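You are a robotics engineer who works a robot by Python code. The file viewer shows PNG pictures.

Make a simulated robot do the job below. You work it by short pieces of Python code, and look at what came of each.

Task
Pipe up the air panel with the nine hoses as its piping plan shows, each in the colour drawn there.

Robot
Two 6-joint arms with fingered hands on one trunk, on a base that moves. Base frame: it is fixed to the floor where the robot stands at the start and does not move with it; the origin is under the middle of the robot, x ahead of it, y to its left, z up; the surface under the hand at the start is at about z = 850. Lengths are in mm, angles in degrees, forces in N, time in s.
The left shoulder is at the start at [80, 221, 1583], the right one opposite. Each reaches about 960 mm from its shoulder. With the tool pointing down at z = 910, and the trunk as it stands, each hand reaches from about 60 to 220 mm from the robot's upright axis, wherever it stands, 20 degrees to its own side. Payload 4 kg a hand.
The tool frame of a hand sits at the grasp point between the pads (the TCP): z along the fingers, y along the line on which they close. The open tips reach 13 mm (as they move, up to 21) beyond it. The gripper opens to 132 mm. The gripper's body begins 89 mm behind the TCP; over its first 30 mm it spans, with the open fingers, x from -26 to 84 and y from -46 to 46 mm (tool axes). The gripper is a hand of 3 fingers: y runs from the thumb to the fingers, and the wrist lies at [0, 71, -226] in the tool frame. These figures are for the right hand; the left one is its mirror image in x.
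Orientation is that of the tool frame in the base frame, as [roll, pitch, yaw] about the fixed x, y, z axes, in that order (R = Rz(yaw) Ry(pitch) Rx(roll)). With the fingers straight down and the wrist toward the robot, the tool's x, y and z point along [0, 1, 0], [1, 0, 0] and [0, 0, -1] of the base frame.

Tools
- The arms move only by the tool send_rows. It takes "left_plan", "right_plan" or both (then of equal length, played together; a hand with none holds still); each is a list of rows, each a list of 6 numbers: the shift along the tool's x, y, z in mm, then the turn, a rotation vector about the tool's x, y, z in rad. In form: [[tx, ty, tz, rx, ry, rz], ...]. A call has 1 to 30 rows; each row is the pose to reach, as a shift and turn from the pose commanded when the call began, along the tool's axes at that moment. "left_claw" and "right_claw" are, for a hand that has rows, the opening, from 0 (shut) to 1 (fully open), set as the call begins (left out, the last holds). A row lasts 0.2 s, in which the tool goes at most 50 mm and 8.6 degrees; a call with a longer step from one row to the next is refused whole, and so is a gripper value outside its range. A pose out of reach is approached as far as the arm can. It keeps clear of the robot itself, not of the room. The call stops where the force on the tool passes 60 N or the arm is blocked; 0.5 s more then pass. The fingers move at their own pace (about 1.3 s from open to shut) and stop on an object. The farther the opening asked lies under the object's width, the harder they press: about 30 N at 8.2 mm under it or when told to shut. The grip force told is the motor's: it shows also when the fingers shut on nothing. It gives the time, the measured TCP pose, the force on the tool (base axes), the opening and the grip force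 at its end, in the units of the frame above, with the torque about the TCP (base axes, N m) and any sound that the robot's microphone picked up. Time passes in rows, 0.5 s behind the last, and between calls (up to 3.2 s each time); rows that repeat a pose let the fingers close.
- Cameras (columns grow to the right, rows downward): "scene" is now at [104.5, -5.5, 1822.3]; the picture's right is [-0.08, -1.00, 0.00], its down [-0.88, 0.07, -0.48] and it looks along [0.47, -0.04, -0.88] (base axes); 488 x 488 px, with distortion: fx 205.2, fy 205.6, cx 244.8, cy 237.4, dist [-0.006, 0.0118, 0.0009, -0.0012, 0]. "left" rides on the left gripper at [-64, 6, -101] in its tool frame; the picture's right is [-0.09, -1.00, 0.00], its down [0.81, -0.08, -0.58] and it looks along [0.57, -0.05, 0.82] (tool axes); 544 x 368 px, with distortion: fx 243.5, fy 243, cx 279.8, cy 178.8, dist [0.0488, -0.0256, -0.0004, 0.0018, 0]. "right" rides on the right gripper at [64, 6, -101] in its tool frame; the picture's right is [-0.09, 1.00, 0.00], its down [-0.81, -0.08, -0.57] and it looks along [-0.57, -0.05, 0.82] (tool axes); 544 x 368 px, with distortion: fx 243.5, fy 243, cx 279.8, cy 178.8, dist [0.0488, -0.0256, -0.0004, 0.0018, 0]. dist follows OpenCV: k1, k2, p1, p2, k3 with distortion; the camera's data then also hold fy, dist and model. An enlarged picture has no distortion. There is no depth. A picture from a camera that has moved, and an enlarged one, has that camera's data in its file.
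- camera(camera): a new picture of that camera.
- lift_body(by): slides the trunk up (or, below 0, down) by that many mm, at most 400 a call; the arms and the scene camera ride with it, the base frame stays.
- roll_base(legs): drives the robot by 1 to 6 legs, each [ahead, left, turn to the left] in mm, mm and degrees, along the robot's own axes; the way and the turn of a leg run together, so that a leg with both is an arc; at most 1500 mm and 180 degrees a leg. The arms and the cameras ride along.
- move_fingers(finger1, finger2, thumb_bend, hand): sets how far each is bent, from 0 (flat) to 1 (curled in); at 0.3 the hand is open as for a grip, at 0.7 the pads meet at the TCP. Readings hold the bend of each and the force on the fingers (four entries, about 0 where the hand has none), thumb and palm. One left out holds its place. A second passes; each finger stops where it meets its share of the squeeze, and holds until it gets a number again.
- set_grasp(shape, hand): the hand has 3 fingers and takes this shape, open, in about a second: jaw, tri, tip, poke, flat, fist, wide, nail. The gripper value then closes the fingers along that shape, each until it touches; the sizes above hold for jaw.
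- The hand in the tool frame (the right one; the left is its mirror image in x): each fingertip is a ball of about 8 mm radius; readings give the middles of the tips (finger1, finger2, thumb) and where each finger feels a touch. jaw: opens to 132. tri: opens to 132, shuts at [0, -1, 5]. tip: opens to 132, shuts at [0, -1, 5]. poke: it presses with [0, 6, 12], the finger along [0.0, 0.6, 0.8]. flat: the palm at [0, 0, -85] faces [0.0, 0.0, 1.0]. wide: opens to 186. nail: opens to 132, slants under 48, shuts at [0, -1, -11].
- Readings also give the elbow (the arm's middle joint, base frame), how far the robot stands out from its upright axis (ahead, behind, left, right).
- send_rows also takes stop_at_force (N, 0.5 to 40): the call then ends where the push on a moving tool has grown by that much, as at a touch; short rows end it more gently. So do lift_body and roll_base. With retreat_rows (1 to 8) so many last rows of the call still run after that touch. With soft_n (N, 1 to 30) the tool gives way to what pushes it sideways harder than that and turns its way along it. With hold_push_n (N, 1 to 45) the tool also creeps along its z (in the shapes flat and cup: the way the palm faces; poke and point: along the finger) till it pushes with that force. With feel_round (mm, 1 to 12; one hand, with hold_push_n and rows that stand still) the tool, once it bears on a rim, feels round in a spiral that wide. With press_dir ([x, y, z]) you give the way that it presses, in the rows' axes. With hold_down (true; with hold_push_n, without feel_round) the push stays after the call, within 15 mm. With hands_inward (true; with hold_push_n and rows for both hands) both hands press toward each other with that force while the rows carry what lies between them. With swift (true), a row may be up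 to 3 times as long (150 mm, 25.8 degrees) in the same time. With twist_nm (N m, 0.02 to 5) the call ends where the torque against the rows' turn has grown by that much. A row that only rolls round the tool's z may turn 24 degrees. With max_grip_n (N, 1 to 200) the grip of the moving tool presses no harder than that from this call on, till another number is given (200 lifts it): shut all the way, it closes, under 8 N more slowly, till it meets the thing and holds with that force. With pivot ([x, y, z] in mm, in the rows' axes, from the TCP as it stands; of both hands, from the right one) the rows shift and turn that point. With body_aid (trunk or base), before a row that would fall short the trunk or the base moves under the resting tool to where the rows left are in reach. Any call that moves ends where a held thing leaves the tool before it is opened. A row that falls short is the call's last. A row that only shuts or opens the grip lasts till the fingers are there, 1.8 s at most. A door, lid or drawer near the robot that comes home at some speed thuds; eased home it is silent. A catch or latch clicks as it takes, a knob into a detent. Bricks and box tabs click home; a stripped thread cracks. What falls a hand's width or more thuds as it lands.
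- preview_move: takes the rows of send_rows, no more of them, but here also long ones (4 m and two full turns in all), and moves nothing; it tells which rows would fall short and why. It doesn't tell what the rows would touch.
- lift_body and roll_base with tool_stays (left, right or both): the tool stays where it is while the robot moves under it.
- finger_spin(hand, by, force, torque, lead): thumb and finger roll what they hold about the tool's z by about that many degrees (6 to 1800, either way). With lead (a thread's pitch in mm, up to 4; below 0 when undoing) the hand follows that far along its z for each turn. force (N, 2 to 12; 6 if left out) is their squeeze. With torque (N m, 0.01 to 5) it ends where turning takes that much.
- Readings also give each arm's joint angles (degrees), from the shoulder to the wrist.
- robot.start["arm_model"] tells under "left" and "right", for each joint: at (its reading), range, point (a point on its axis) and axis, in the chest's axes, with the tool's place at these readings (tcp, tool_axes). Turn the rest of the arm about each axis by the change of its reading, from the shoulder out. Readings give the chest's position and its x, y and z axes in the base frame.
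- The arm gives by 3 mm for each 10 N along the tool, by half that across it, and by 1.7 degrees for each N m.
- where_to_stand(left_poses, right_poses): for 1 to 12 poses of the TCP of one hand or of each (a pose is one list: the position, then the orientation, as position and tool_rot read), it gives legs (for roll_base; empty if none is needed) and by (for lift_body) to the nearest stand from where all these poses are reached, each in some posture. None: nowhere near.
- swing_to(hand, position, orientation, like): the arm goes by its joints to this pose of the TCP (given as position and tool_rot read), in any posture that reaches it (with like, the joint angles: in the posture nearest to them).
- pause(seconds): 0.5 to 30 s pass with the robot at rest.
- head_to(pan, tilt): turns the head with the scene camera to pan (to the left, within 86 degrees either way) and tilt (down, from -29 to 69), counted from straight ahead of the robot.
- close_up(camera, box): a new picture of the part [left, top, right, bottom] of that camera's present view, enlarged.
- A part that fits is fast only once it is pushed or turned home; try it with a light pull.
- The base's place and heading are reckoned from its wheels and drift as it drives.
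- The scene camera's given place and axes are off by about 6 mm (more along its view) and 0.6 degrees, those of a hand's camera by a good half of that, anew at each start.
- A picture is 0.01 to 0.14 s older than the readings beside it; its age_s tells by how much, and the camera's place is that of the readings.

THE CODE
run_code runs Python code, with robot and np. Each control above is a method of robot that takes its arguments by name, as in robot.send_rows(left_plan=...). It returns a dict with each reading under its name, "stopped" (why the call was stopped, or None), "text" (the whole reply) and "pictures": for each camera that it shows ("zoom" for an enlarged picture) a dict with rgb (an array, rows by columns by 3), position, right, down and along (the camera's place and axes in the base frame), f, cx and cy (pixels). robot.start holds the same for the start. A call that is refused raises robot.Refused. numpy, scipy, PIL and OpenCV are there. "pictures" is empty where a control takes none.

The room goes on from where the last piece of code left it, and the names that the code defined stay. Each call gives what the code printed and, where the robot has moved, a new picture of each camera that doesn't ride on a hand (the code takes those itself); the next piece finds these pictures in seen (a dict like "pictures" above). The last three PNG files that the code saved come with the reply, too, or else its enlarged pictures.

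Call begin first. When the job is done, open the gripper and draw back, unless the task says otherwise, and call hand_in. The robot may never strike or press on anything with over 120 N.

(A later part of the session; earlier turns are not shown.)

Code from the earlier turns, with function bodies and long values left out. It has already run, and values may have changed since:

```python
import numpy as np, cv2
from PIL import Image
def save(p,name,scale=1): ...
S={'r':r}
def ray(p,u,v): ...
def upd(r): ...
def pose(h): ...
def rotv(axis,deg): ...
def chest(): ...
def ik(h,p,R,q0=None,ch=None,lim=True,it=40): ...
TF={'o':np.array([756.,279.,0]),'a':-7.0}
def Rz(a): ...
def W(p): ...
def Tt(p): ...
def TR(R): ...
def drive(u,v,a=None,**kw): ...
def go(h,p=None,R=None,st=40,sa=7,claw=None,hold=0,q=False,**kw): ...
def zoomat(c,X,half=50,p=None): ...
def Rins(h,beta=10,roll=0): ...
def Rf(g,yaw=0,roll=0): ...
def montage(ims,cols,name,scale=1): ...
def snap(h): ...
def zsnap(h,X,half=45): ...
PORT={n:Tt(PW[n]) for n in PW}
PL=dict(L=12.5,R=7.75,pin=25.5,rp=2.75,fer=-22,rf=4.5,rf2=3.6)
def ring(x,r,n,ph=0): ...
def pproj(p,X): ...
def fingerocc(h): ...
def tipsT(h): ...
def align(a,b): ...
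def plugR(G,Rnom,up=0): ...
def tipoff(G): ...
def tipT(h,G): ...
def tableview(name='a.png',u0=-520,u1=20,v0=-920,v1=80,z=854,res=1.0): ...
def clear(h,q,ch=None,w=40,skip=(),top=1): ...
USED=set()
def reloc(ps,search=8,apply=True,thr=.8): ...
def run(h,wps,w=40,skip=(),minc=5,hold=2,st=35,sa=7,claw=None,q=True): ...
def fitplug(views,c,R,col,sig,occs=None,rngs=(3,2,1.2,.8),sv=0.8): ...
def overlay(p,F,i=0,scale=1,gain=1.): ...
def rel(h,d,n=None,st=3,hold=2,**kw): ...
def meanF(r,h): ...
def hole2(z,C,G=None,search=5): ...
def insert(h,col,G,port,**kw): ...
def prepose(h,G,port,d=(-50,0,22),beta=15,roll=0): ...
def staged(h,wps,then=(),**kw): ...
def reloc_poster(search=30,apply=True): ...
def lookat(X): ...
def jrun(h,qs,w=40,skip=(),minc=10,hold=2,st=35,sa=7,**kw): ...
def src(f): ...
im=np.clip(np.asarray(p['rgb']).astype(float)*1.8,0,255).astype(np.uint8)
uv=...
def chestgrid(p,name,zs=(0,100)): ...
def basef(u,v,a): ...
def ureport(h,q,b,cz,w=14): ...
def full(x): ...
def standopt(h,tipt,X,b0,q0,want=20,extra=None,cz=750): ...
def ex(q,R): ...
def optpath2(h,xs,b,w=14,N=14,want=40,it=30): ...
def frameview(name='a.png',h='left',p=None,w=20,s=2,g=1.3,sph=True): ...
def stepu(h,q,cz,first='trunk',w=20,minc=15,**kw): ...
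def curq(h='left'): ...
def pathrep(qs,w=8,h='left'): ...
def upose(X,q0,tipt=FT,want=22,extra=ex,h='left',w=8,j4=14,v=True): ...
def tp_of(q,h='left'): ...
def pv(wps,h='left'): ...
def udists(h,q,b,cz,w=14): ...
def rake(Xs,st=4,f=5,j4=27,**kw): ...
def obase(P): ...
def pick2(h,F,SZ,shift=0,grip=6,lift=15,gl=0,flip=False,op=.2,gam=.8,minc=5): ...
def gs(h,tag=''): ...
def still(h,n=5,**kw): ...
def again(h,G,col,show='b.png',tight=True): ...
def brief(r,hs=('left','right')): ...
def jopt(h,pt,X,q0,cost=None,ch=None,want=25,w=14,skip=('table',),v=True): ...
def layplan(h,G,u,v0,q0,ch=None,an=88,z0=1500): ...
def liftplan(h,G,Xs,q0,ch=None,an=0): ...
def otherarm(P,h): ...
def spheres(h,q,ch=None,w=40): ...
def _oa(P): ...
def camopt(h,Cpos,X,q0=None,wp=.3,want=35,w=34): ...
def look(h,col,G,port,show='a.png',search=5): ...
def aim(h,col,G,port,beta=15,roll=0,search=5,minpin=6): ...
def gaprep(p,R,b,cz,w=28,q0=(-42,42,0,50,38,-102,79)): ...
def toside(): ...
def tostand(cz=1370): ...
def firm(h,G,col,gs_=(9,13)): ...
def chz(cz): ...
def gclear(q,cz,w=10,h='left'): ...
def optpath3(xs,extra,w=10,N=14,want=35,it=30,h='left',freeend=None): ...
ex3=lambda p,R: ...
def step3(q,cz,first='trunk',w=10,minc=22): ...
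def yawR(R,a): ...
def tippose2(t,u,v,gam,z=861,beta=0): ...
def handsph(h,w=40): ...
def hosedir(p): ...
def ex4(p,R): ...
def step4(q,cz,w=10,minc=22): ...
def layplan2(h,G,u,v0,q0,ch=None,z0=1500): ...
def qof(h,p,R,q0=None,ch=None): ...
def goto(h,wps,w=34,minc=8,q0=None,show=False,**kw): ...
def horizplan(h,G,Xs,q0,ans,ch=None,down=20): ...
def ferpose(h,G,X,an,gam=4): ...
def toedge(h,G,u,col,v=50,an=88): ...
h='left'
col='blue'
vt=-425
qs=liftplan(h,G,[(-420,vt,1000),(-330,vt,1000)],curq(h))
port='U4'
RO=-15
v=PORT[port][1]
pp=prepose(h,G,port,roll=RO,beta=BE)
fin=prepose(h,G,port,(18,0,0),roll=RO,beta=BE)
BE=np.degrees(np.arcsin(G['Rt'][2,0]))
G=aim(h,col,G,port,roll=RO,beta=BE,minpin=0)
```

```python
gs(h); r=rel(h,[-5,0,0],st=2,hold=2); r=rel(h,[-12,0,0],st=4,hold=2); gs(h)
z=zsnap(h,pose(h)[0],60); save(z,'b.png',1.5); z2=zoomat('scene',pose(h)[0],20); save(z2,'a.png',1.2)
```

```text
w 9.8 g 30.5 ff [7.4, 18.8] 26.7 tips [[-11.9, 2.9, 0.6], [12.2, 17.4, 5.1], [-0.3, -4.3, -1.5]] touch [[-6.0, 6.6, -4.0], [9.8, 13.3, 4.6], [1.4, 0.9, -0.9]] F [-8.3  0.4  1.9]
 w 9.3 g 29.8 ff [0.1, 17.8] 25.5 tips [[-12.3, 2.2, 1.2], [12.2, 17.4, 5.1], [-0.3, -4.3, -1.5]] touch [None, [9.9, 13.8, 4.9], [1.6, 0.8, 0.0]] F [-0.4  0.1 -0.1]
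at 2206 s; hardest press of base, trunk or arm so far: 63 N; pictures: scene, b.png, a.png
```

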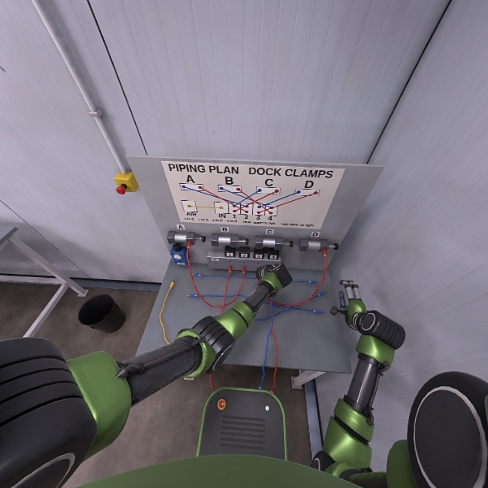

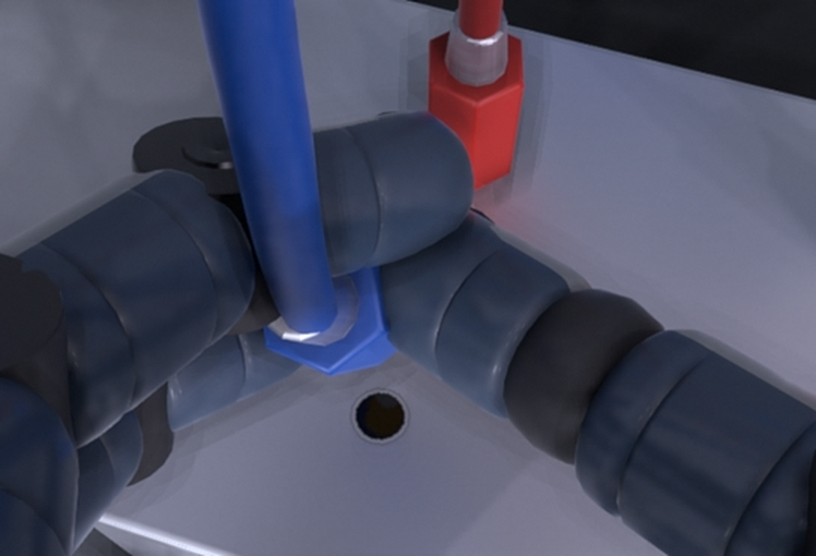

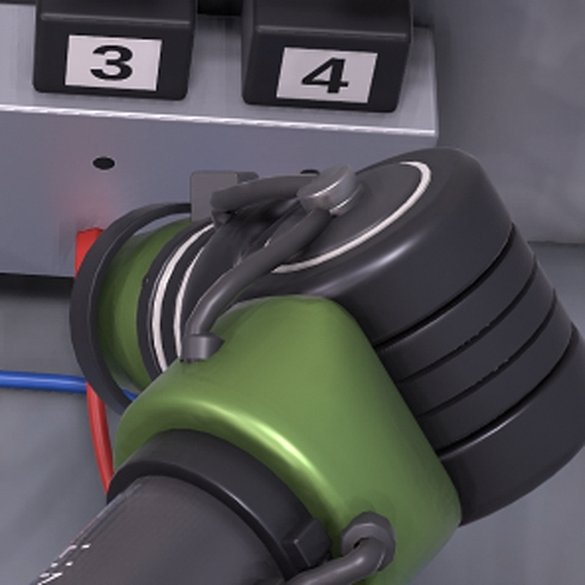

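```python
tp,tR=pose(h); run(h,[(tp+Rz(TF['a'])@np.array([-60,5,10]),tR),(tp+Rz(TF['a'])@np.array([-170,30,30]),tR)],w=14,st=15); gs(h)
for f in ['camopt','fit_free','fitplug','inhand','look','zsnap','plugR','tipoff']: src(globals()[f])
save(zsnap(h,pose(h)[0],60),'b.png',1.5)
```

```text
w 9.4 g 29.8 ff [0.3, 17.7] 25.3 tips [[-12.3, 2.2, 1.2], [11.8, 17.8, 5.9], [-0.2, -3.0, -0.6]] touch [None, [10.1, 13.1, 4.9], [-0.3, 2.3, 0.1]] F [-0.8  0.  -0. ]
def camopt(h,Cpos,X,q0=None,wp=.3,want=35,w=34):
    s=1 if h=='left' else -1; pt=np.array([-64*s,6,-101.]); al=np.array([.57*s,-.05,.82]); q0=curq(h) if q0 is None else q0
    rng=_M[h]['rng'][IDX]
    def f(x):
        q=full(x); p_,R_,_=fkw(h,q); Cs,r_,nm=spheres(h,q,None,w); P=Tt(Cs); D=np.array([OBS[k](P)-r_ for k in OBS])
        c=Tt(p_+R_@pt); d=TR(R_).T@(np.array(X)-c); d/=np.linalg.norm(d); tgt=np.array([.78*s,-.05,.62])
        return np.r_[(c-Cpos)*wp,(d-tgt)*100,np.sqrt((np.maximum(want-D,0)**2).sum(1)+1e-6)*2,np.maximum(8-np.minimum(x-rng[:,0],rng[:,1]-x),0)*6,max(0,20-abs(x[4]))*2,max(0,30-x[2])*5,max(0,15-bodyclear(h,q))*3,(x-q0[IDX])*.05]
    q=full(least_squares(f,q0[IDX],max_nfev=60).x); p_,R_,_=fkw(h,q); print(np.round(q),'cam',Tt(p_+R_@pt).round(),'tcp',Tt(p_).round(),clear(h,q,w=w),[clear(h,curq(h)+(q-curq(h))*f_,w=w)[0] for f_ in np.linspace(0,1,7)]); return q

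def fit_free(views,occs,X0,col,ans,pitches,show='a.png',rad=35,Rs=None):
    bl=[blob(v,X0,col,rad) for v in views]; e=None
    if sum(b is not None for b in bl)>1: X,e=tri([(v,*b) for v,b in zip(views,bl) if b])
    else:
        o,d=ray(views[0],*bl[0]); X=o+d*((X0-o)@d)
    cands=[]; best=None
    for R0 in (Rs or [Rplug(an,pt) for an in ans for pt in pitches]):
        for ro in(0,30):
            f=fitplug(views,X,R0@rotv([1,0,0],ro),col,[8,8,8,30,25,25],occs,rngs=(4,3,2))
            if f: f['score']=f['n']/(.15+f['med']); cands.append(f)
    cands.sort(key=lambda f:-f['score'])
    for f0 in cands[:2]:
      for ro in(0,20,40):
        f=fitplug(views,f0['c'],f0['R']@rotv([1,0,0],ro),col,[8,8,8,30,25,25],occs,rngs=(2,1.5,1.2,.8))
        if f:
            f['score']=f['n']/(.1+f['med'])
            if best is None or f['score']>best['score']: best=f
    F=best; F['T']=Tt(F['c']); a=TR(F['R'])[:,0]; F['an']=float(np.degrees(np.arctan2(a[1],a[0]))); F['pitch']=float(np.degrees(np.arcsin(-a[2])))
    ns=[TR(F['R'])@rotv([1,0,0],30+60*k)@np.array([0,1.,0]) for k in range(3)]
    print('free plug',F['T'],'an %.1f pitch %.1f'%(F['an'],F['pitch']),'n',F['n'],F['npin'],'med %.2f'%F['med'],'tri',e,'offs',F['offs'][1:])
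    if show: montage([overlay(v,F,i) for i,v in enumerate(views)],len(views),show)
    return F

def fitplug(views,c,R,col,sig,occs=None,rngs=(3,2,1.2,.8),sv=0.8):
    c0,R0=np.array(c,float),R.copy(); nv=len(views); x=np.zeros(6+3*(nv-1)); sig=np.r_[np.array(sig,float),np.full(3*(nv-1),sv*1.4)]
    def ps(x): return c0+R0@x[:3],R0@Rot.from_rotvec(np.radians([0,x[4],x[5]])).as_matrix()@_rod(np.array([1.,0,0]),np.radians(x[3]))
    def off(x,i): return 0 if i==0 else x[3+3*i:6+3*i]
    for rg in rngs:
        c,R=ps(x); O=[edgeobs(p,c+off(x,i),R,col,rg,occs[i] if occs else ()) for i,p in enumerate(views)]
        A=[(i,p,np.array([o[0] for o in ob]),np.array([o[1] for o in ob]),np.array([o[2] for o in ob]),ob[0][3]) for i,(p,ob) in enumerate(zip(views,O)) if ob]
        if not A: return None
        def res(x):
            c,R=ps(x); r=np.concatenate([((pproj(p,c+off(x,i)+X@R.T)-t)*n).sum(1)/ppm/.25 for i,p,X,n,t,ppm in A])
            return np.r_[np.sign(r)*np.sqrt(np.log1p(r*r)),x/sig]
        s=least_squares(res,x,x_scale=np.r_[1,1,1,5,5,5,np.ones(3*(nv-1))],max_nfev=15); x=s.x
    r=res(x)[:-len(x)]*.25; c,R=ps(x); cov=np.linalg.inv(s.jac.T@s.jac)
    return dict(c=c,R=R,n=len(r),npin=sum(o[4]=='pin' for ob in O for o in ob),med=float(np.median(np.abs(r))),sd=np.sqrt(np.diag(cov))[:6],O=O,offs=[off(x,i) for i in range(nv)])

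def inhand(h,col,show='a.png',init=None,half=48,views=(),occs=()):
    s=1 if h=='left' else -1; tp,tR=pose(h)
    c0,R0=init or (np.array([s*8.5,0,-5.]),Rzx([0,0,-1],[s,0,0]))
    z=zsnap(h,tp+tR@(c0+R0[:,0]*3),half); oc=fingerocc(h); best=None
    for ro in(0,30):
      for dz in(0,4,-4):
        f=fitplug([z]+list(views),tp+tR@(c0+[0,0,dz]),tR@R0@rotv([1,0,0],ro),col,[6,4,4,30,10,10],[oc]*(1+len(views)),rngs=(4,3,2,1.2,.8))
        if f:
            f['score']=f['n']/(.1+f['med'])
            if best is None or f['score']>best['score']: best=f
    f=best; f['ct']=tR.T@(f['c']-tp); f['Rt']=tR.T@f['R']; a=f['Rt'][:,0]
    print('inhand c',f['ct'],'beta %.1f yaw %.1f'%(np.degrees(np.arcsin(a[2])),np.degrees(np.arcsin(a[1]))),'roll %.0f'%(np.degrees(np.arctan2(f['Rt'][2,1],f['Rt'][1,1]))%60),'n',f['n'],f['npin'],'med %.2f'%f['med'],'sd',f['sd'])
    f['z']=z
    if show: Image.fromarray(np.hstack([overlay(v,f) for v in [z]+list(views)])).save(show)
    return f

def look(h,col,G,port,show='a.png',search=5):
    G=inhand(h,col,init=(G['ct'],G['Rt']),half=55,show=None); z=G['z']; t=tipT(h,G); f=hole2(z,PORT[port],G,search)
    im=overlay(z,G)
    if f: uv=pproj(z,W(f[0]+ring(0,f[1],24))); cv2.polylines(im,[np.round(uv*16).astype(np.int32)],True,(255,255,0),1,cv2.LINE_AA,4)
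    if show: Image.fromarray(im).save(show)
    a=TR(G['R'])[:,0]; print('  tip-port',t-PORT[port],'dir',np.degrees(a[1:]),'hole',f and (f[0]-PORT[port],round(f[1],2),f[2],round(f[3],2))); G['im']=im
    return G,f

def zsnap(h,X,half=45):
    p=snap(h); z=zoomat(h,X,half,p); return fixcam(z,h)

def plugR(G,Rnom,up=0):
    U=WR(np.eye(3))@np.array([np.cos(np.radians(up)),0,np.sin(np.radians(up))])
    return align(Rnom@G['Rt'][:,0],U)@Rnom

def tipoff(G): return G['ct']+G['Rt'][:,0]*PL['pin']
at 2212 s; hardest press of base, trunk or arm so far: 63 N; pictures: scene, b.png
```

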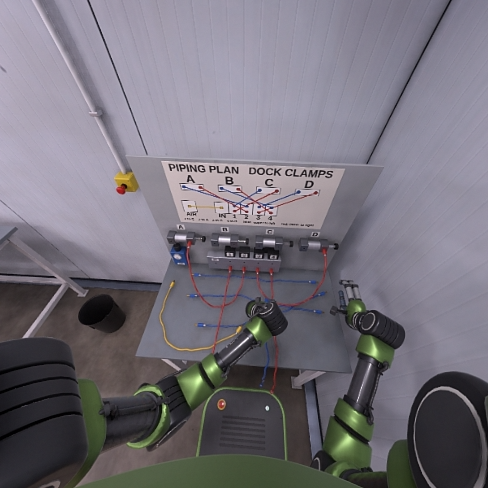

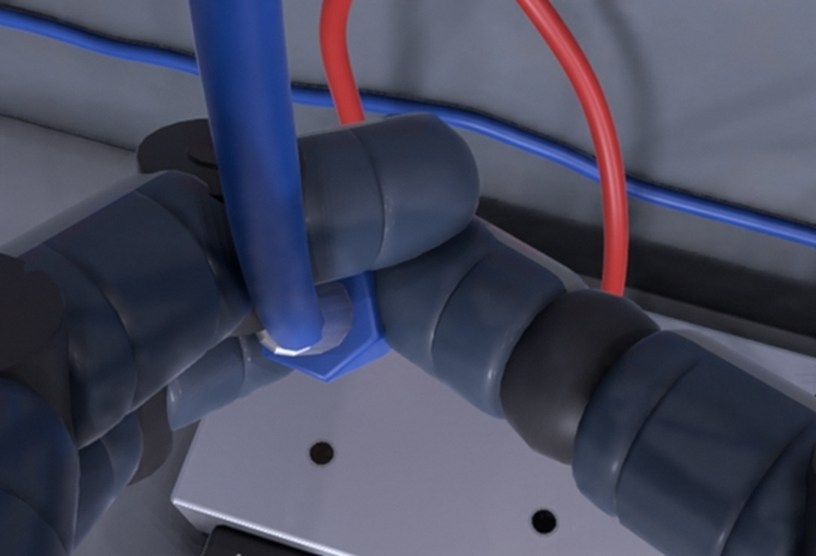

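```python
print(Tt(pose('left')[0]),chest()[0])
Xp=Tt(pose('left')[0]+pose('left')[1]@np.array([12,5,8]))
q=camopt('right',np.array([-190,-730,1020]),Xp)
q2=camopt('right',np.array([-230,-740,1060]),Xp)
```

```text
[-261.2 -505.6  980.1] [ -63.4  -58.6 1560.2]
[ 22.  -0.   0.  70. 108. -76.  71.] cam [-190. -730. 1021.] tcp [-184. -616.  985.] (46, 'wallR', 'wrist') [47, 41, 38, 39, 43, 46, 46]
[ 24.  -8.   0.  80. 112. -76.  57.] cam [-230. -740. 1061.] tcp [-200. -633. 1016.] (52, 'wallR', 'wrist') [47, 43, 43, 46, 50, 52, 52]
at 2212 s; hardest press of base, trunk or arm so far: 63 N; pictures: none, as the robot has not moved
```

```python
QR0=curq('right').copy()
upd(robot.send_rows(right_plan=[[0]*6]*2,right_claw=.2))
jrun('right',[q2],w=34,hold=3); gs('left')
tp,tR=pose('left'); Xw=tp+tR@np.array([10,5,6]); zr=zsnap('right',Xw,40); zl=zsnap('left',tp,55)
montage([np.asarray(zr['rgb']),np.asarray(zl['rgb'])],2,'a.png')
```

```text
jrun right 24 (43, 'wallR', 'wrist')
right T [-194.5 -634.5 1011.9] F [-0.1  0.7  1. ] w 25.8 g 0.1 q [ 24  -8   0  80 112 -76  57]
 w 9.4 g 29.5 ff [0.3, 17.8] 25.3 tips [[-12.3, 2.2, 1.2], [11.8, 17.8, 5.9], [-0.2, -3.0, -0.6]] touch [None, [10.3, 12.8, 5.1], [0.2, 1.5, -0.4]] F [-0.1 -0.1 -0.5]
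at 2220 s; hardest press of base, trunk or arm so far: 63 N; pictures: scene, a.png
```

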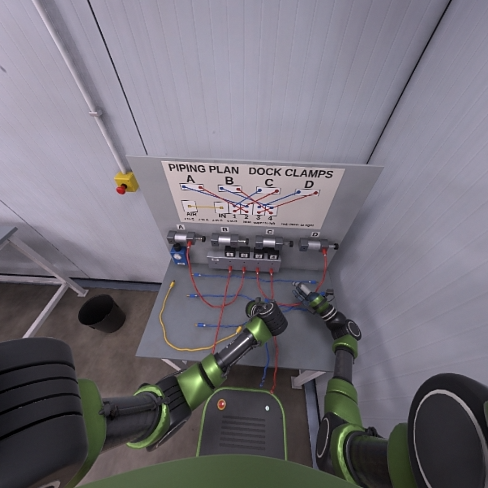

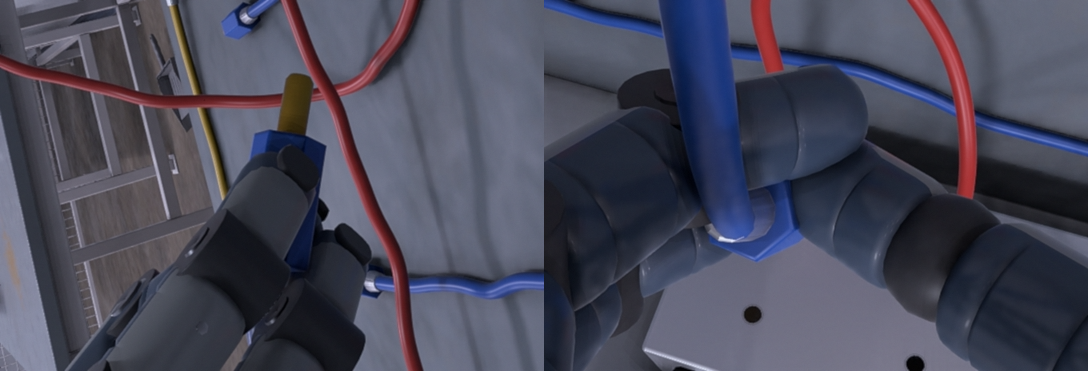

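```python
def fit2(zl,zr,inits,col='blue',h='left'):
    tp,tR=pose(h); oc=fingerocc(h); best=None
    for c0,R0 in inits:
        for ro in(0,20,40):
            f=fitplug([zl,zr],tp+tR@c0,tR@R0@rotv([1,0,0],ro),col,[6,5,5,30,12,12],[oc,oc],rngs=(4,3,2,1.2,.8))
            if f:
                f['score']=f['n']/(.1+f['med'])
                if best is None or f['score']>best['score']: best=f
    f=best; f['ct']=tR.T@(f['c']-tp); f['Rt']=tR.T@f['R']; a=f['Rt'][:,0]
    print('c',f['ct'],'beta %.1f yaw %.1f'%(np.degrees(np.arcsin(a[2])),np.degrees(np.arcsin(a[1]))),'n',f['n'],f['npin'],[len(o) for o in f['O']],'med %.2f'%f['med'],'sd',f['sd'],'offs',f['offs'][1])
    montage([overlay(zl,f,0),overlay(zr,f,1)],2,'a.png'); return f
def Rbt(b,y): 
    a=np.array([np.cos(np.radians(b)),np.sin(np.radians(y)),np.sin(np.radians(b))]); a/=np.linalg.norm(a); return align(G['Rt'][:,0],a)@G['Rt']
G2=fit2(zl,zr,[(np.array(c0,float),Rbt(b,y)) for c0 in([9,7,3],[7,7,0]) for b,y in((48,-10),(55,-10))])
```

```text
c [7.2 6.6 4.6] beta 56.5 yaw -17.6 n 114 47 [18, 96] med 0.04 sd [1.1 0.2 0.1 1.8 0.4 0.5] offs [ 0.2  0.9 -0.5]
at 2220 s; hardest press of base, trunk or arm so far: 63 N; pictures: a.png
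```

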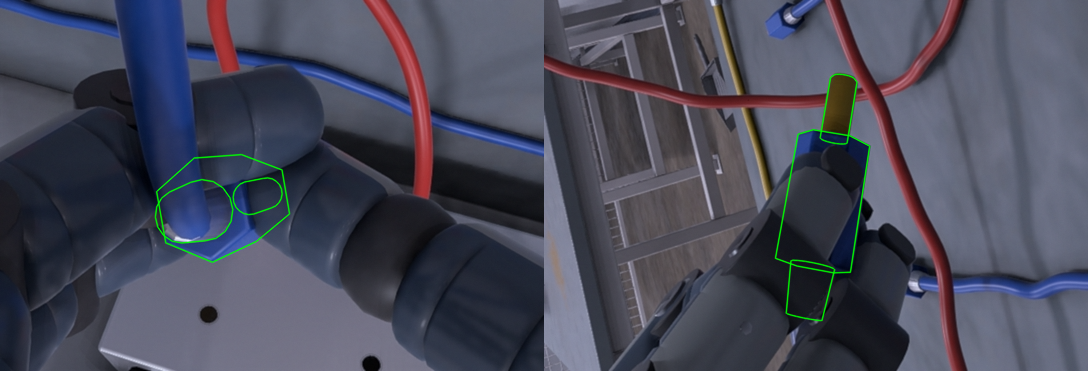

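```python
P1=pose('left'); V1=(zl,zr,P1); G=G2
for ro in(-60,-45,-30,-15,0,15,30):
    R=plugR(G,Rins(h,56,ro)); out=[]
    for X in([-215,-510,975],PORT['U4']+[-14,0,0],PORT['U4']+[16,0,0]):
        q,e=ik(h,W(X)-R@tipoff(G),R,q0=curq(h),lim=False); out.append((np.round(q).tolist(),round(e),clear(h,q,w=14)))
    print(ro,out)
```

```text
-60 [([-44.0, -11.0, 0.0, 80.0, -61.0, -34.0, 35.0], 0, (65, 'table', 'cam')), ([-33.0, 16.0, 0.0, 43.0, -76.0, -21.0, 46.0], 0, (27, 'mani', 'tip')), ([-31.0, 23.0, 0.0, 32.0, -88.0, -19.0, 58.0], 0, (-3, 'mani', 'tip'))]
-45 [([-47.0, -11.0, 0.0, 84.0, -59.0, -46.0, 20.0], 0, (69, 'table', 'cam')), ([-35.0, 15.0, 0.0, 50.0, -66.0, -32.0, 24.0], 0, (27, 'mani', 'tip')), ([-32.0, 21.0, 0.0, 41.0, -71.0, -30.0, 28.0], 0, (-3, 'mani', 'tip'))]
-30 [([-49.0, -9.0, 0.0, 86.0, -61.0, -58.0, 8.0], 0, (75, 'table', 'cam')), ([-37.0, 16.0, 0.0, 52.0, -67.0, -44.0, 11.0], 0, (27, 'mani', 'tip')), ([-35.0, 21.0, 0.0, 44.0, -70.0, -41.0, 14.0], 0, (-3, 'mani', 'tip'))]
-15 [([-53.0, -7.0, 0.0, 85.0, -65.0, -69.0, -3.0], 0, (84, 'table', 'cam')), ([-39.0, 18.0, 0.0, 51.0, -71.0, -54.0, 2.0], 0, (27, 'mani', 'tip')), ([-37.0, 23.0, 0.0, 42.0, -74.0, -51.0, 5.0], 0, (-3, 'mani', 'tip'))]
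0 [([-55.0, -4.0, 0.0, 83.0, -70.0, -78.0, -13.0], 0, (94, 'table', 'cam')), ([-42.0, 21.0, 0.0, 46.0, -77.0, -62.0, -5.0], 0, (27, 'mani', 'tip')), ([-40.0, 28.0, 0.0, 36.0, -80.0, -59.0, -1.0], 0, (-3, 'mani', 'tip'))]
15 [([-58.0, -0.0, 0.0, 78.0, -76.0, -85.0, -23.0], 0, (94, 'arm', 'finger')), ([-44.0, 27.0, 0.0, 36.0, -84.0, -70.0, -10.0], 0, (27, 'mani', 'tip')), ([-42.0, 38.0, 0.0, 16.0, -89.0, -67.0, -1.0], 0, (-3, 'mani', 'tip'))]
30 [([-60.0, 4.0, 0.0, 71.0, -83.0, -90.0, -32.0], 0, (92, 'arm', 'wrist')), ([-46.0, 37.0, 0.0, 17.0, -92.0, -77.0, -11.0], 4, (21, 'arm', 'wrist')), ([-44.0, 44.0, 0.0, 4.0, -95.0, -75.0, -5.0], 23, (7, 'mani', 'tip'))]
at 2220 s; hardest press of base, trunk or arm so far: 63 N; pictures: none, as the robot has not moved
```

```python
def moveview(z,Po,Pn):
    M=Pn[1]@Po[1].T; o=dict(z); o['position']=Pn[0]+M@(np.array(z['position'])-Po[0])
    for k in('right','down','along'): o[k]=M@np.array(z[k])
    return o
RO=-45; R=plugR(G,Rins(h,56,RO)); run(h,[(W([-200,-520,980])-R@tipoff(G),R)],w=14,st=12,sa=5,hold=3); gs(h)
tp,tR=pose(h); zr2=zsnap('right',tp+tR@(G['ct']+G['Rt'][:,0]*5),40); zl2=zsnap(h,tp,55); P2=pose(h)
oc=fingerocc(h); zr1=moveview(V1[1],P1,P2); fs=[]
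for ro in(0,20,40):
  for yw in(-8,0,8):
    f=fitplug([zl2,zr2,zr1],tp+tR@G['ct'],tR@rotv([0,0,1],yw)@G['Rt']@rotv([1,0,0],ro),col,[6,5,5,30,12,12],[oc]*3,rngs=(3,2,1.2,.8)); fs.append(f)
fs.sort(key=lambda f:-f['n']/(.1+f['med']))
for f in fs[:4]:
    f['ct']=tR.T@(f['c']-tp); f['Rt']=tR.T@f['R']; a=f['Rt'][:,0]
    print(f['ct'],np.degrees(np.arcsin(a[[2,1]])),f['n'],[len(o) for o in f['O']],round(f['med'],2),f['offs'][1:],tipoff(f))
f=fs[0]; montage([overlay(v,f,i) for i,v in enumerate([zl2,zr2,zr1])],2,'a.png')
```

```text
w 9.3 g 29.8 ff [0.3, 17.8] 25.7 tips [[-12.7, 0.4, 1.0], [11.8, 17.8, 5.9], [-0.2, -3.0, -0.6]] touch [None, [10.2, 13.7, 4.9], [0.0, 1.7, -0.1]] F [-0.6 -0.2 -0.3]
[7.4 6.8 4.4] [ 55.6 -20.8] 202 [16, 93, 93] 0.06 [array([ 0.2,  0.7, -0.5]), array([-0.1, -0.6,  0.3])] [19.3 -2.8 26.6]
[7.4 6.8 4.4] [ 55.7 -20.6] 202 [16, 93, 93] 0.06 [array([ 0.1,  0.5, -0.5]), array([-0.1, -0.6,  0.2])] [19.3 -2.7 26.7]
[7.4 6.8 4.4] [ 55.6 -20.7] 202 [16, 93, 93] 0.06 [array([ 0.3,  0.7, -0.5]), array([-0.1, -0.6,  0.3])] [19.3 -2.7 26.6]
[7.4 6.8 4.4] [ 55.7 -20.6] 202 [16, 93, 93] 0.06 [array([ 0.2,  0.5, -0.5]), array([-0.1, -0.6,  0.2])] [19.3 -2.7 26.7]
at 2223 s; hardest press of base, trunk or arm so far: 63 N; pictures: scene, a.png
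```

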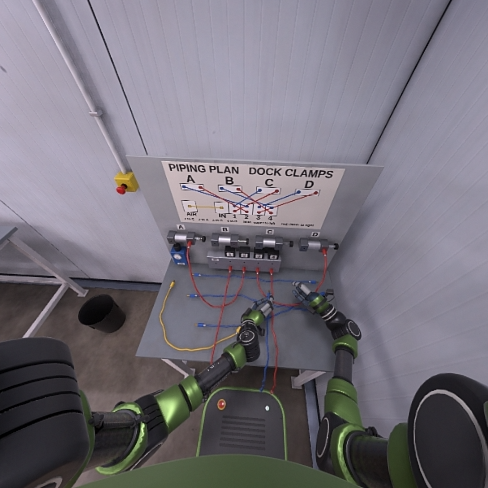

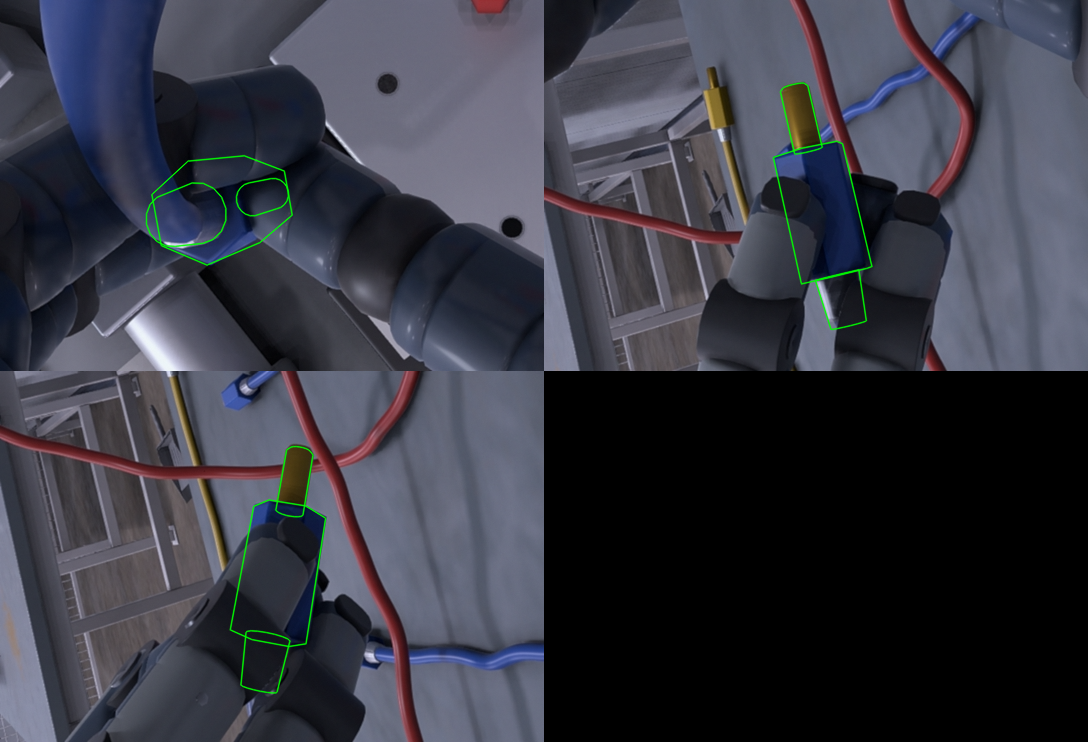

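```python
G=fs[0]; G['z']=zl2; R=plugR(G,Rins(h,56,RO)); off=TR(R)@np.array([-.81,.08,.58])*10; print(off)
X=PORT['U4']+np.array([-15,0,0])+off; p=W(X)-R@tipoff(G)
t=np.array(S['r']['left_fingertips']); print(Tt(p+t@R.T)-PORT['L4'])
run(h,[(W(X+[-50,0,10])-R@tipoff(G),R),(p,R)],w=14,st=15,hold=3); gs(h)
tp,tR=pose(h); z=zsnap(h,W(PORT['U4']),55); Gc=dict(G); Gc['c']=tp+tR@G['ct']; Gc['R']=tR@G['Rt']
f=hole2(z,PORT['U4'],Gc,5); print(f, f[0]-PORT['U4'],tipT(h,G)-PORT['U4'])
im=overlay(z,Gc); uv=pproj(z,W(f[0]+ring(0,f[1],24))); cv2.polylines(im,[np.round(uv*16).astype(np.int32)],True,(255,255,0),1,cv2.LINE_AA,4)
zr=zsnap('right',W(PORT['U4']+[-15,0,0]),30); montage([im,overlay(zr,Gc)],2,'a.png')
```

```text
[ 0.9 -7.7 -6.3]
[[-50.5 -11.6  22.9]
 [-41.8 -14.   52. ]
 [-45.1  -2.3  30.2]]
 w 8.8 g 29.9 ff [0.2, 17.9] 26.2 tips [[-12.7, 0.4, 1.0], [11.8, 17.8, 5.9], [-0.2, -3.0, -0.6]] touch [None, [10.2, 13.5, 5.3], [-0.1, 1.8, -0.6]] F [-0.4 -0.3 -0.8]
Traceback (most recent call last):
  File "code292", line 6, in <module>
    f=hole2(z,PORT['U4'],Gc,5); print(f, f[0]-PORT['U4'],tipT(h,G)-PORT['U4'])
                                         ~^^^
TypeError: 'NoneType' object is not subscriptable
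at 2226 s; hardest press of base, trunk or arm so far: 63 N; pictures: scene, 1841_zoom.png
```

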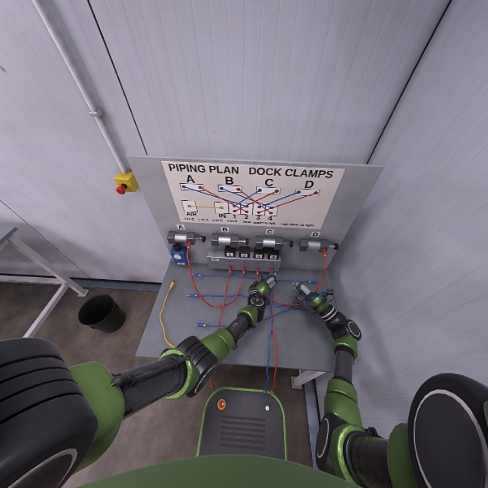

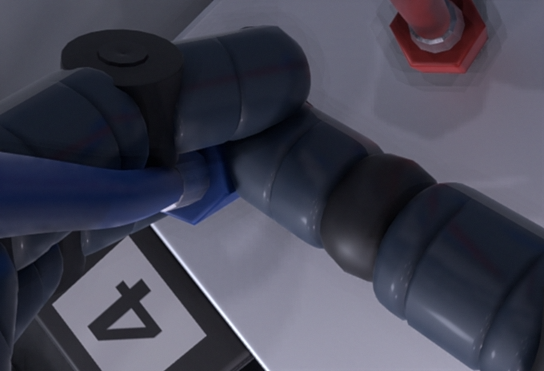

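```python
def holelook(port,G,zr_=True):
    tp,tR=pose(h); z=zsnap(h,W(PORT[port]),55); Gc=dict(G); Gc['c']=tp+tR@G['ct']; Gc['R']=tR@G['Rt']
    f=hole2(z,PORT[port],Gc,5); print(f and (f[0]-PORT[port],f[1:]),'tip',tipT(h,G)-PORT[port]); im=overlay(z,Gc)
    if f: uv=pproj(z,W(f[0]+ring(0,f[1],24))); cv2.polylines(im,[np.round(uv*16).astype(np.int32)],True,(255,255,0),1,cv2.LINE_AA,4)
    ims=[im]
    if zr_: zr=zsnap('right',W(PORT[port]+[-15,0,0]),32); ims.append(overlay(zr,Gc))
    montage(ims,2,'a.png'); return f,z,(zr if zr_ else None),Gc
X=PORT['U4']+np.array([-18,0,22]); run(h,[(W(X)-R@tipoff(G),R)],w=14,st=10,hold=3)
fh,zl3,zr3,Gc=holelook('U4',G)
```

```text
(array([0. , 1.7, 0.6]), (np.float64(3.7130128359272345), 60, 0.021270738672249268)) tip [-16.9   1.   21.9]
at 2231 s; hardest press of base, trunk or arm so far: 63 N; pictures: scene, a.png
```

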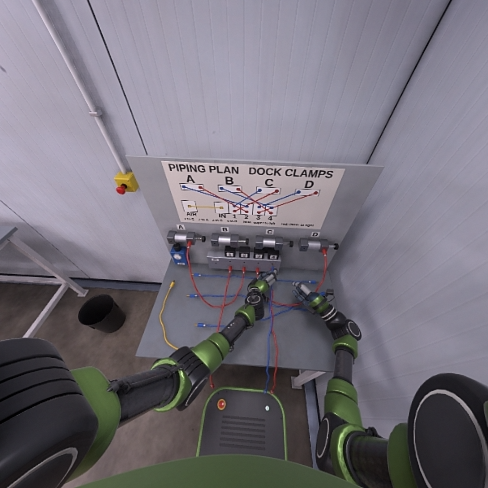

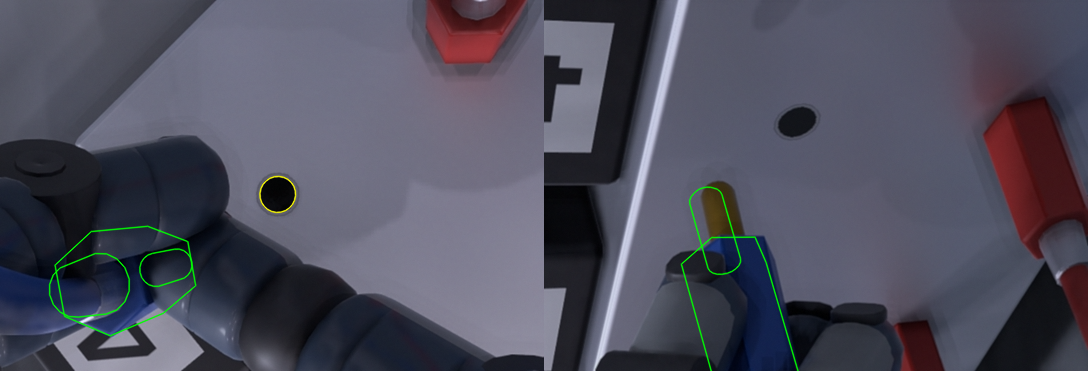

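```python
fr=hole2(zr3,PORT['U4'],Gc,7); print('hole by right',fr and fr[0]-PORT['U4'],fr[1:] if fr else '', 'pix pred',pproj(zr3,W(fh[0])))
tp,tR=pose(h); oc=fingerocc(h)
f=fitplug([zl3,zr3],Gc['c'],Gc['R'],col,[2,2,2,10,5,5],[oc,oc],rngs=(3,2,1.2,.8),sv=1.5); f['ct']=tR.T@(f['c']-tp); f['Rt']=tR.T@f['R']; a=f['Rt'][:,0]
print(f['ct'],np.degrees(np.arcsin(a[[2,1]])),f['n'],[len(o) for o in f['O']],round(f['med'],2),f['offs'][1:],tipoff(f))
tipR=f['c']+f['offs'][1]+f['R'][:,0]*PL['pin']; print('tip as seen by right',Tt(tipR)-PORT['U4'],'by left',tipT(h,f)-PORT['U4'])
o,d=ray(zr3,*pproj(zr3,W(fh[0]))[0]); print('view dir',TR(np.eye(3))@d)
montage([overlay(zl3,f,0),overlay(zr3,f,1)],2,'a.png')
```

```text
hole by right [ 0.   1.7 -0.7] (np.float64(3.751345366111171), 60, 0.02509378709211374) pix pred [[246.4 121.9]]
[7.1 6.3 4.9] [ 59.  -20.9] 76 [14, 62] 0.06 [array([ 1. ,  1.3, -0.5])] [17.2 -3.3 28.1]
tip as seen by right [-15.7   1.   19.3] by left [-16.4  -0.5  19.8]
view dir [ 0.6  0.7 -0.4]
at 2231 s; hardest press of base, trunk or arm so far: 63 N; pictures: a.png
```

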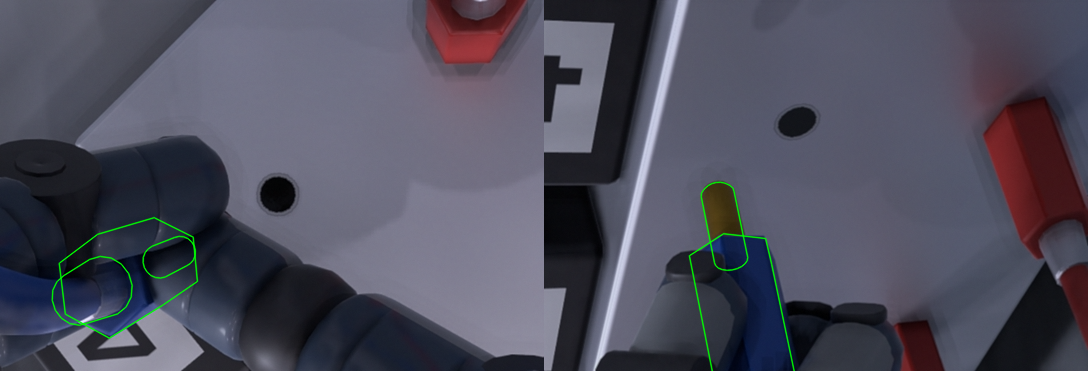

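```python
HOLE=fh[0].copy(); G=f
def tied(zr,HX,fr):
    o,d=ray(zr,*pproj(zr,W(fr))[0]); e=W(HX)-W(fr); e=e-d*(e@d); z=dict(zr); z['position']=np.array(zr['position'])+e; return z,e
_,EOFF=tied(zr3,HOLE,fr[0]); print(EOFF)
def both(G,show='a.png'):
    tp,tR=pose(h); oc=fingerocc(h); zl=zsnap(h,tp,55); zr=zsnap('right',W(PORT[port]+[-12,0,0]),26); zr=dict(zr); zr['position']=np.array(zr['position'])+EOFF
    f=fitplug([zl,zr],tp+tR@G['ct'],tR@G['Rt'],col,[1.5,1.5,1.5,10,4,4],[oc,oc],rngs=(2.5,2,1.2,.8),sv=.35); f['ct']=tR.T@(f['c']-tp); f['Rt']=tR.T@f['R']; a=f['Rt'][:,0]
    print(f['ct'],np.degrees(np.arcsin(a[[2,1]])),[len(o) for o in f['O']],round(f['med'],2),f['offs'][1],'tip-hole',tipT(h,f)-HOLE,'dir',np.degrees(TR(f['R'])[1:,0]))
    im=overlay(zr,f,1); uv=pproj(zr,W(HOLE+ring(0,3.7,24))); cv2.polylines(im,[np.round(uv*16).astype(np.int32)],True,(255,255,0),1,cv2.LINE_AA,4)
    montage([overlay(zl,f,0),im],2,show); return f
R=plugR(G,pose(h)[1]); run(h,[(W(HOLE+[-12,0,0])-R@tipoff(G),R)],w=14,st=8,hold=2); go(h,W(HOLE+[-6,0,0])-R@tipoff(G),R,st=3,hold=3,q=True)
G=both(G)
```

```text
[0.3 0.3 1.1]
[7.3 7.2 4.7] [ 58.6 -20.5] [14, 71] 0.06 [-0.1  0.5  0.4] tip-hole [-7.  -1.6  0. ] dir [0.3 0.7]
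at 2234 s; hardest press of base, trunk or arm so far: 63 N; pictures: scene, a.png
```

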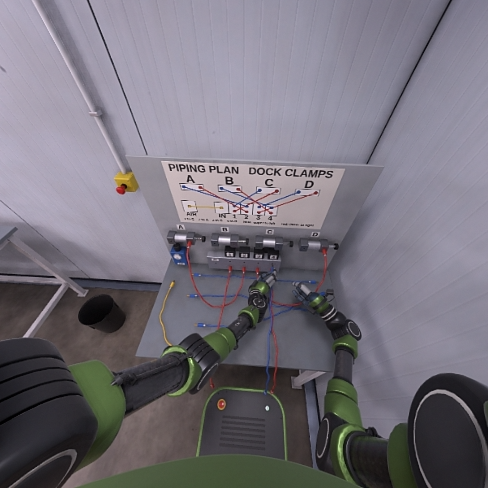

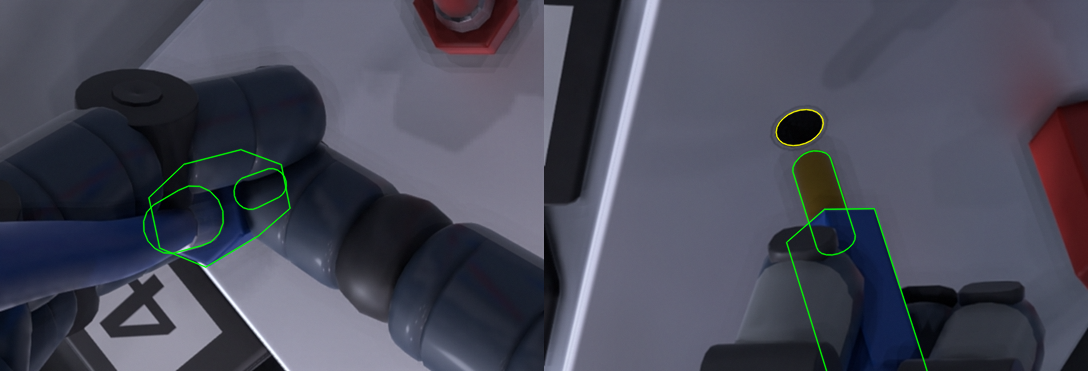

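```python
F0=meanF(S['r'],h); e=HOLE-tipT(h,G); r=rel(h,[e[0]-3,e[1]*.85,e[2]-.2],hold=3); G=both(G); ims=[np.array(Image.open('a.png'))[:,544:]]
for i in range(6):
    r=rel(h,[1.2,0,0],hold=3); f=meanF(r,h)-F0; print(tipT(h,G)-HOLE,f)
    if f[0]<-1.5: break
G2=both(G); ims.append(np.array(Image.open('a.png'))[:,544:]); montage(ims,2,'a.png'); gs(h)
```

```text
[8.3 6.9 6.2] [ 58.8 -19.9] [14, 67] 0.04 [0.1 0.4 0.6] tip-hole [-2.5  0.1  0.2] dir [-0.   1.2]
[-0.9  0.1  2.1] [ 0.1 -0.3 -0.5]
[2.2 1.4 1.6] [ 0.   0.1 -0.2]
[2.  0.9 1. ] [-0.1 -0.1 -0.4]
[ 4.2 -0.2  1.5] [-0.2  0.1 -0.6]
[ 4.1 -0.3  1.7] [-1.6  1.2 -1.5]
[7.7 6.3 5.3] [ 54.3 -26.3] [14, 62] 0.06 [-0.1  0.  -0.1] tip-hole [ 3.1  2.6 -0.9] dir [ 5.  -2.8]
 w 8.8 g 29.9 ff [0.3, 17.0] 28.2 tips [[-12.7, 0.4, 1.0], [11.8, 17.8, 5.9], [-0.2, -3.0, -0.6]] touch [None, [10.3, 14.2, 5.3], [-0.2, 2.2, 0.0]] F [-2.   1.  -1.6]
at 2240 s; hardest press of base, trunk or arm so far: 63 N; pictures: scene, a.png
```

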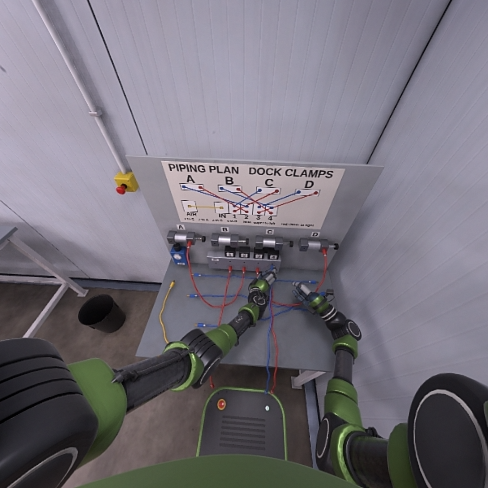

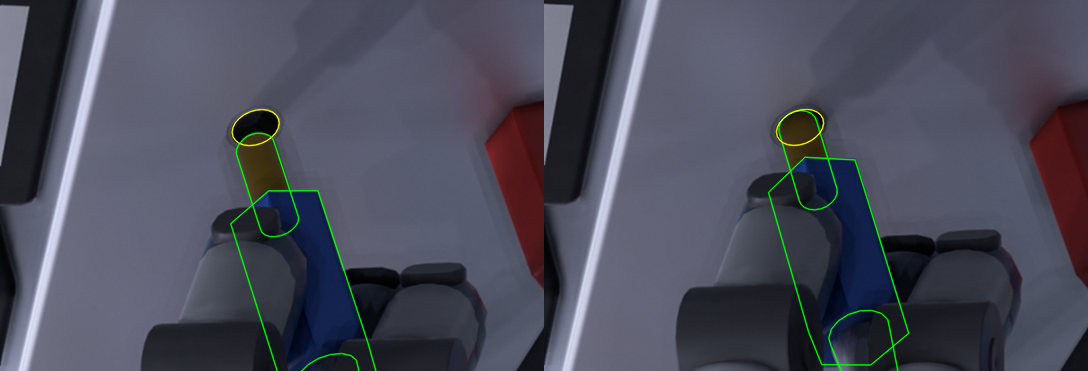

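```python
heard=[]; G['hole']=HOLE
for i in range(11):
    r=rel(h,[2.0,0,0],hold=3); f=meanF(r,h)-F0; heard+=[l for l in r['text'].split('\n') if 'heard' in l]
    print('%.1f'%(tipT(h,G)-HOLE)[0],f,r[h+'_grip_width'],r[h+'_finger forces'][:2],heard)
    if heard or f[0]<-24 or np.hypot(f[1],f[2])>8: break
save(zsnap('right',W(PORT[port]+[-12,0,0]),26),'a.png',1.4)
```

```text
4.7 [-2.6  1.5 -1.1] 8.9 [0.3, 17.4] []
6.7 [-5.1  0.7 -1.5] 9.0 [0.2, 18.0] []
8.7 [-4.2  0.4 -0.6] 9.0 [0.3, 18.2] []
8.9 [-5.8  0.5  0.4] 9.0 [0.3, 18.7] []
10.4 [-7.8  1.  -0.4] 9.1 [0.4, 18.5] []
12.1 [-10.8   0.4  -0.4] 9.4 [0.3, 19.2] []
12.8 [-13.3   0.3  -0.1] 9.6 [0.4, 19.3] []
14.3 [-15.6   0.1   0.8] 9.7 [0.5, 19.5] []
17.1 [-13.    0.3   0.4] 9.7 [0.4, 18.5] ['heard: snap']
at 2248 s; hardest press of base, trunk or arm so far: 63 N; pictures: scene, a.png
```

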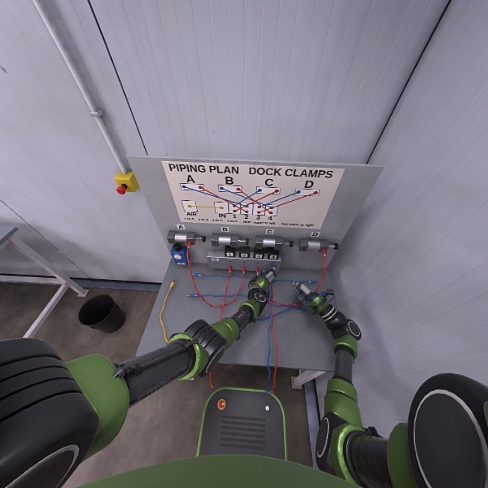

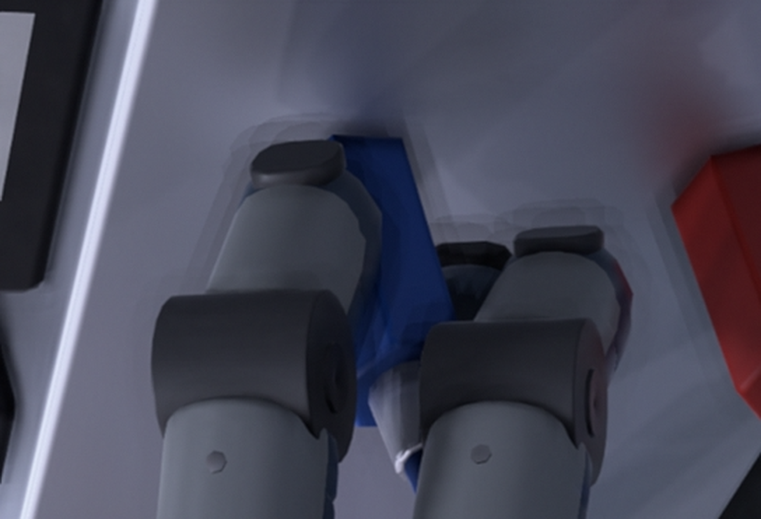

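```python
r=rel(h,[1.0,0,0],hold=2); f=meanF(r,h)-F0
r=rel(h,[min(0,f[0]*.42),0,0],hold=3); f=meanF(r,h)-F0; log=[f[0]]
for i in range(7):
    if f[0]>3: break
    r=rel(h,[-1.5,0,0],hold=3); f=meanF(r,h)-F0; log.append(f[0])
print('pull',np.round(log,1),(tipT(h,G)-HOLE)[0]); z1=zsnap('right',W(PORT[port]+[-12,0,0]),26)
if f[0]>3:
    rel(h,[1.5,0,0],hold=1); upd(robot.send_rows(left_plan=[[0]*6]*4,left_claw=.33)); USED.add(port)
    r=rel(h,[-20,24,30],st=6,stop_at_force=4); print(r['stopped'],meanF(r,h)-F0)
z2=zsnap('right',W(PORT[port]+[-12,0,0]),40); montage([np.asarray(z1['rgb']),np.asarray(z2['rgb'])],2,'a.png')
```

```text
pull [-3.2 -1.2  2.8  4.1] 15.323582878107818
stopped in row 3 (left hand): the force on the tool changed by as much as was asked; the commanded pose now lies on the row's line, as far along as the tool got [-10.7   0.3   7.1]
at 2257 s; hardest press of base, trunk or arm so far: 63 N; pictures: scene, a.png
```

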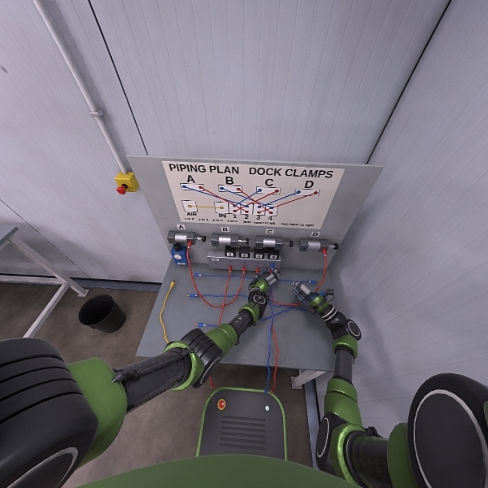

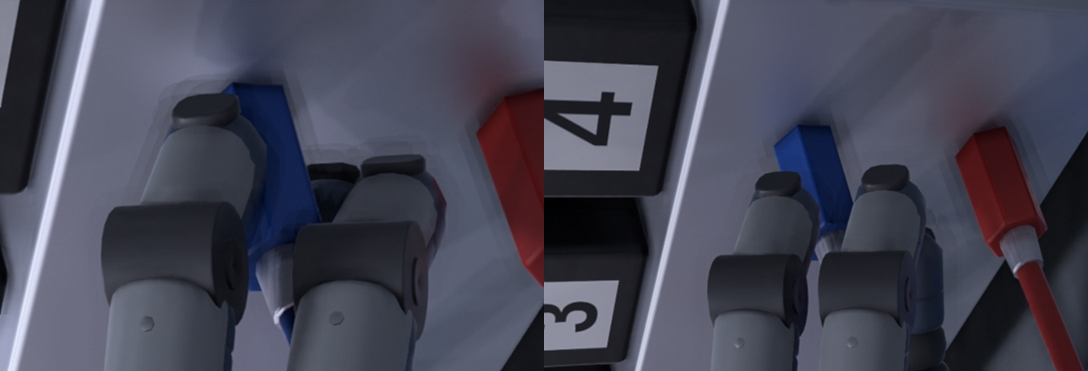

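```python
gs(h); tp,tR=pose(h); print(tipsT(h)-PORT['L3'], Tt(tp)-PORT['U4'])
save(zsnap(h,tp,110),'b.png',1.5)
r=rel(h,[-8,-2,6],st=3,hold=3); print(meanF(r,h)-F0); gs(h)
```

```text
w 51.1 g 0.0 ff [0.0, 0.0] 12.3 tips [[-12.1, 29.7, 5.3], [12.5, 30.4, 5.7], [0.7, -37.8, 5.5]] touch [None, None, [5.6, -42.6, 14.6]] F [-11.1   0.    7. ]
[[-39.9 -94.   47.3]
 [-30.3 -82.1  66.6]
 [-11.5 -40.8  14.3]] [-29.5   5.7  -9.6]
[ 0.7  0.2 -0. ]
 w 44.2 g 0.1 ff [0.1, 0.1] 0.0 tips [[-12.1, 29.7, 5.3], [12.5, 30.4, 5.7], [0.0, -30.2, 4.0]] touch None F [ 0.3 -0.  -0.1]
at 2259 s; hardest press of base, trunk or arm so far: 63 N; pictures: scene, b.png
```

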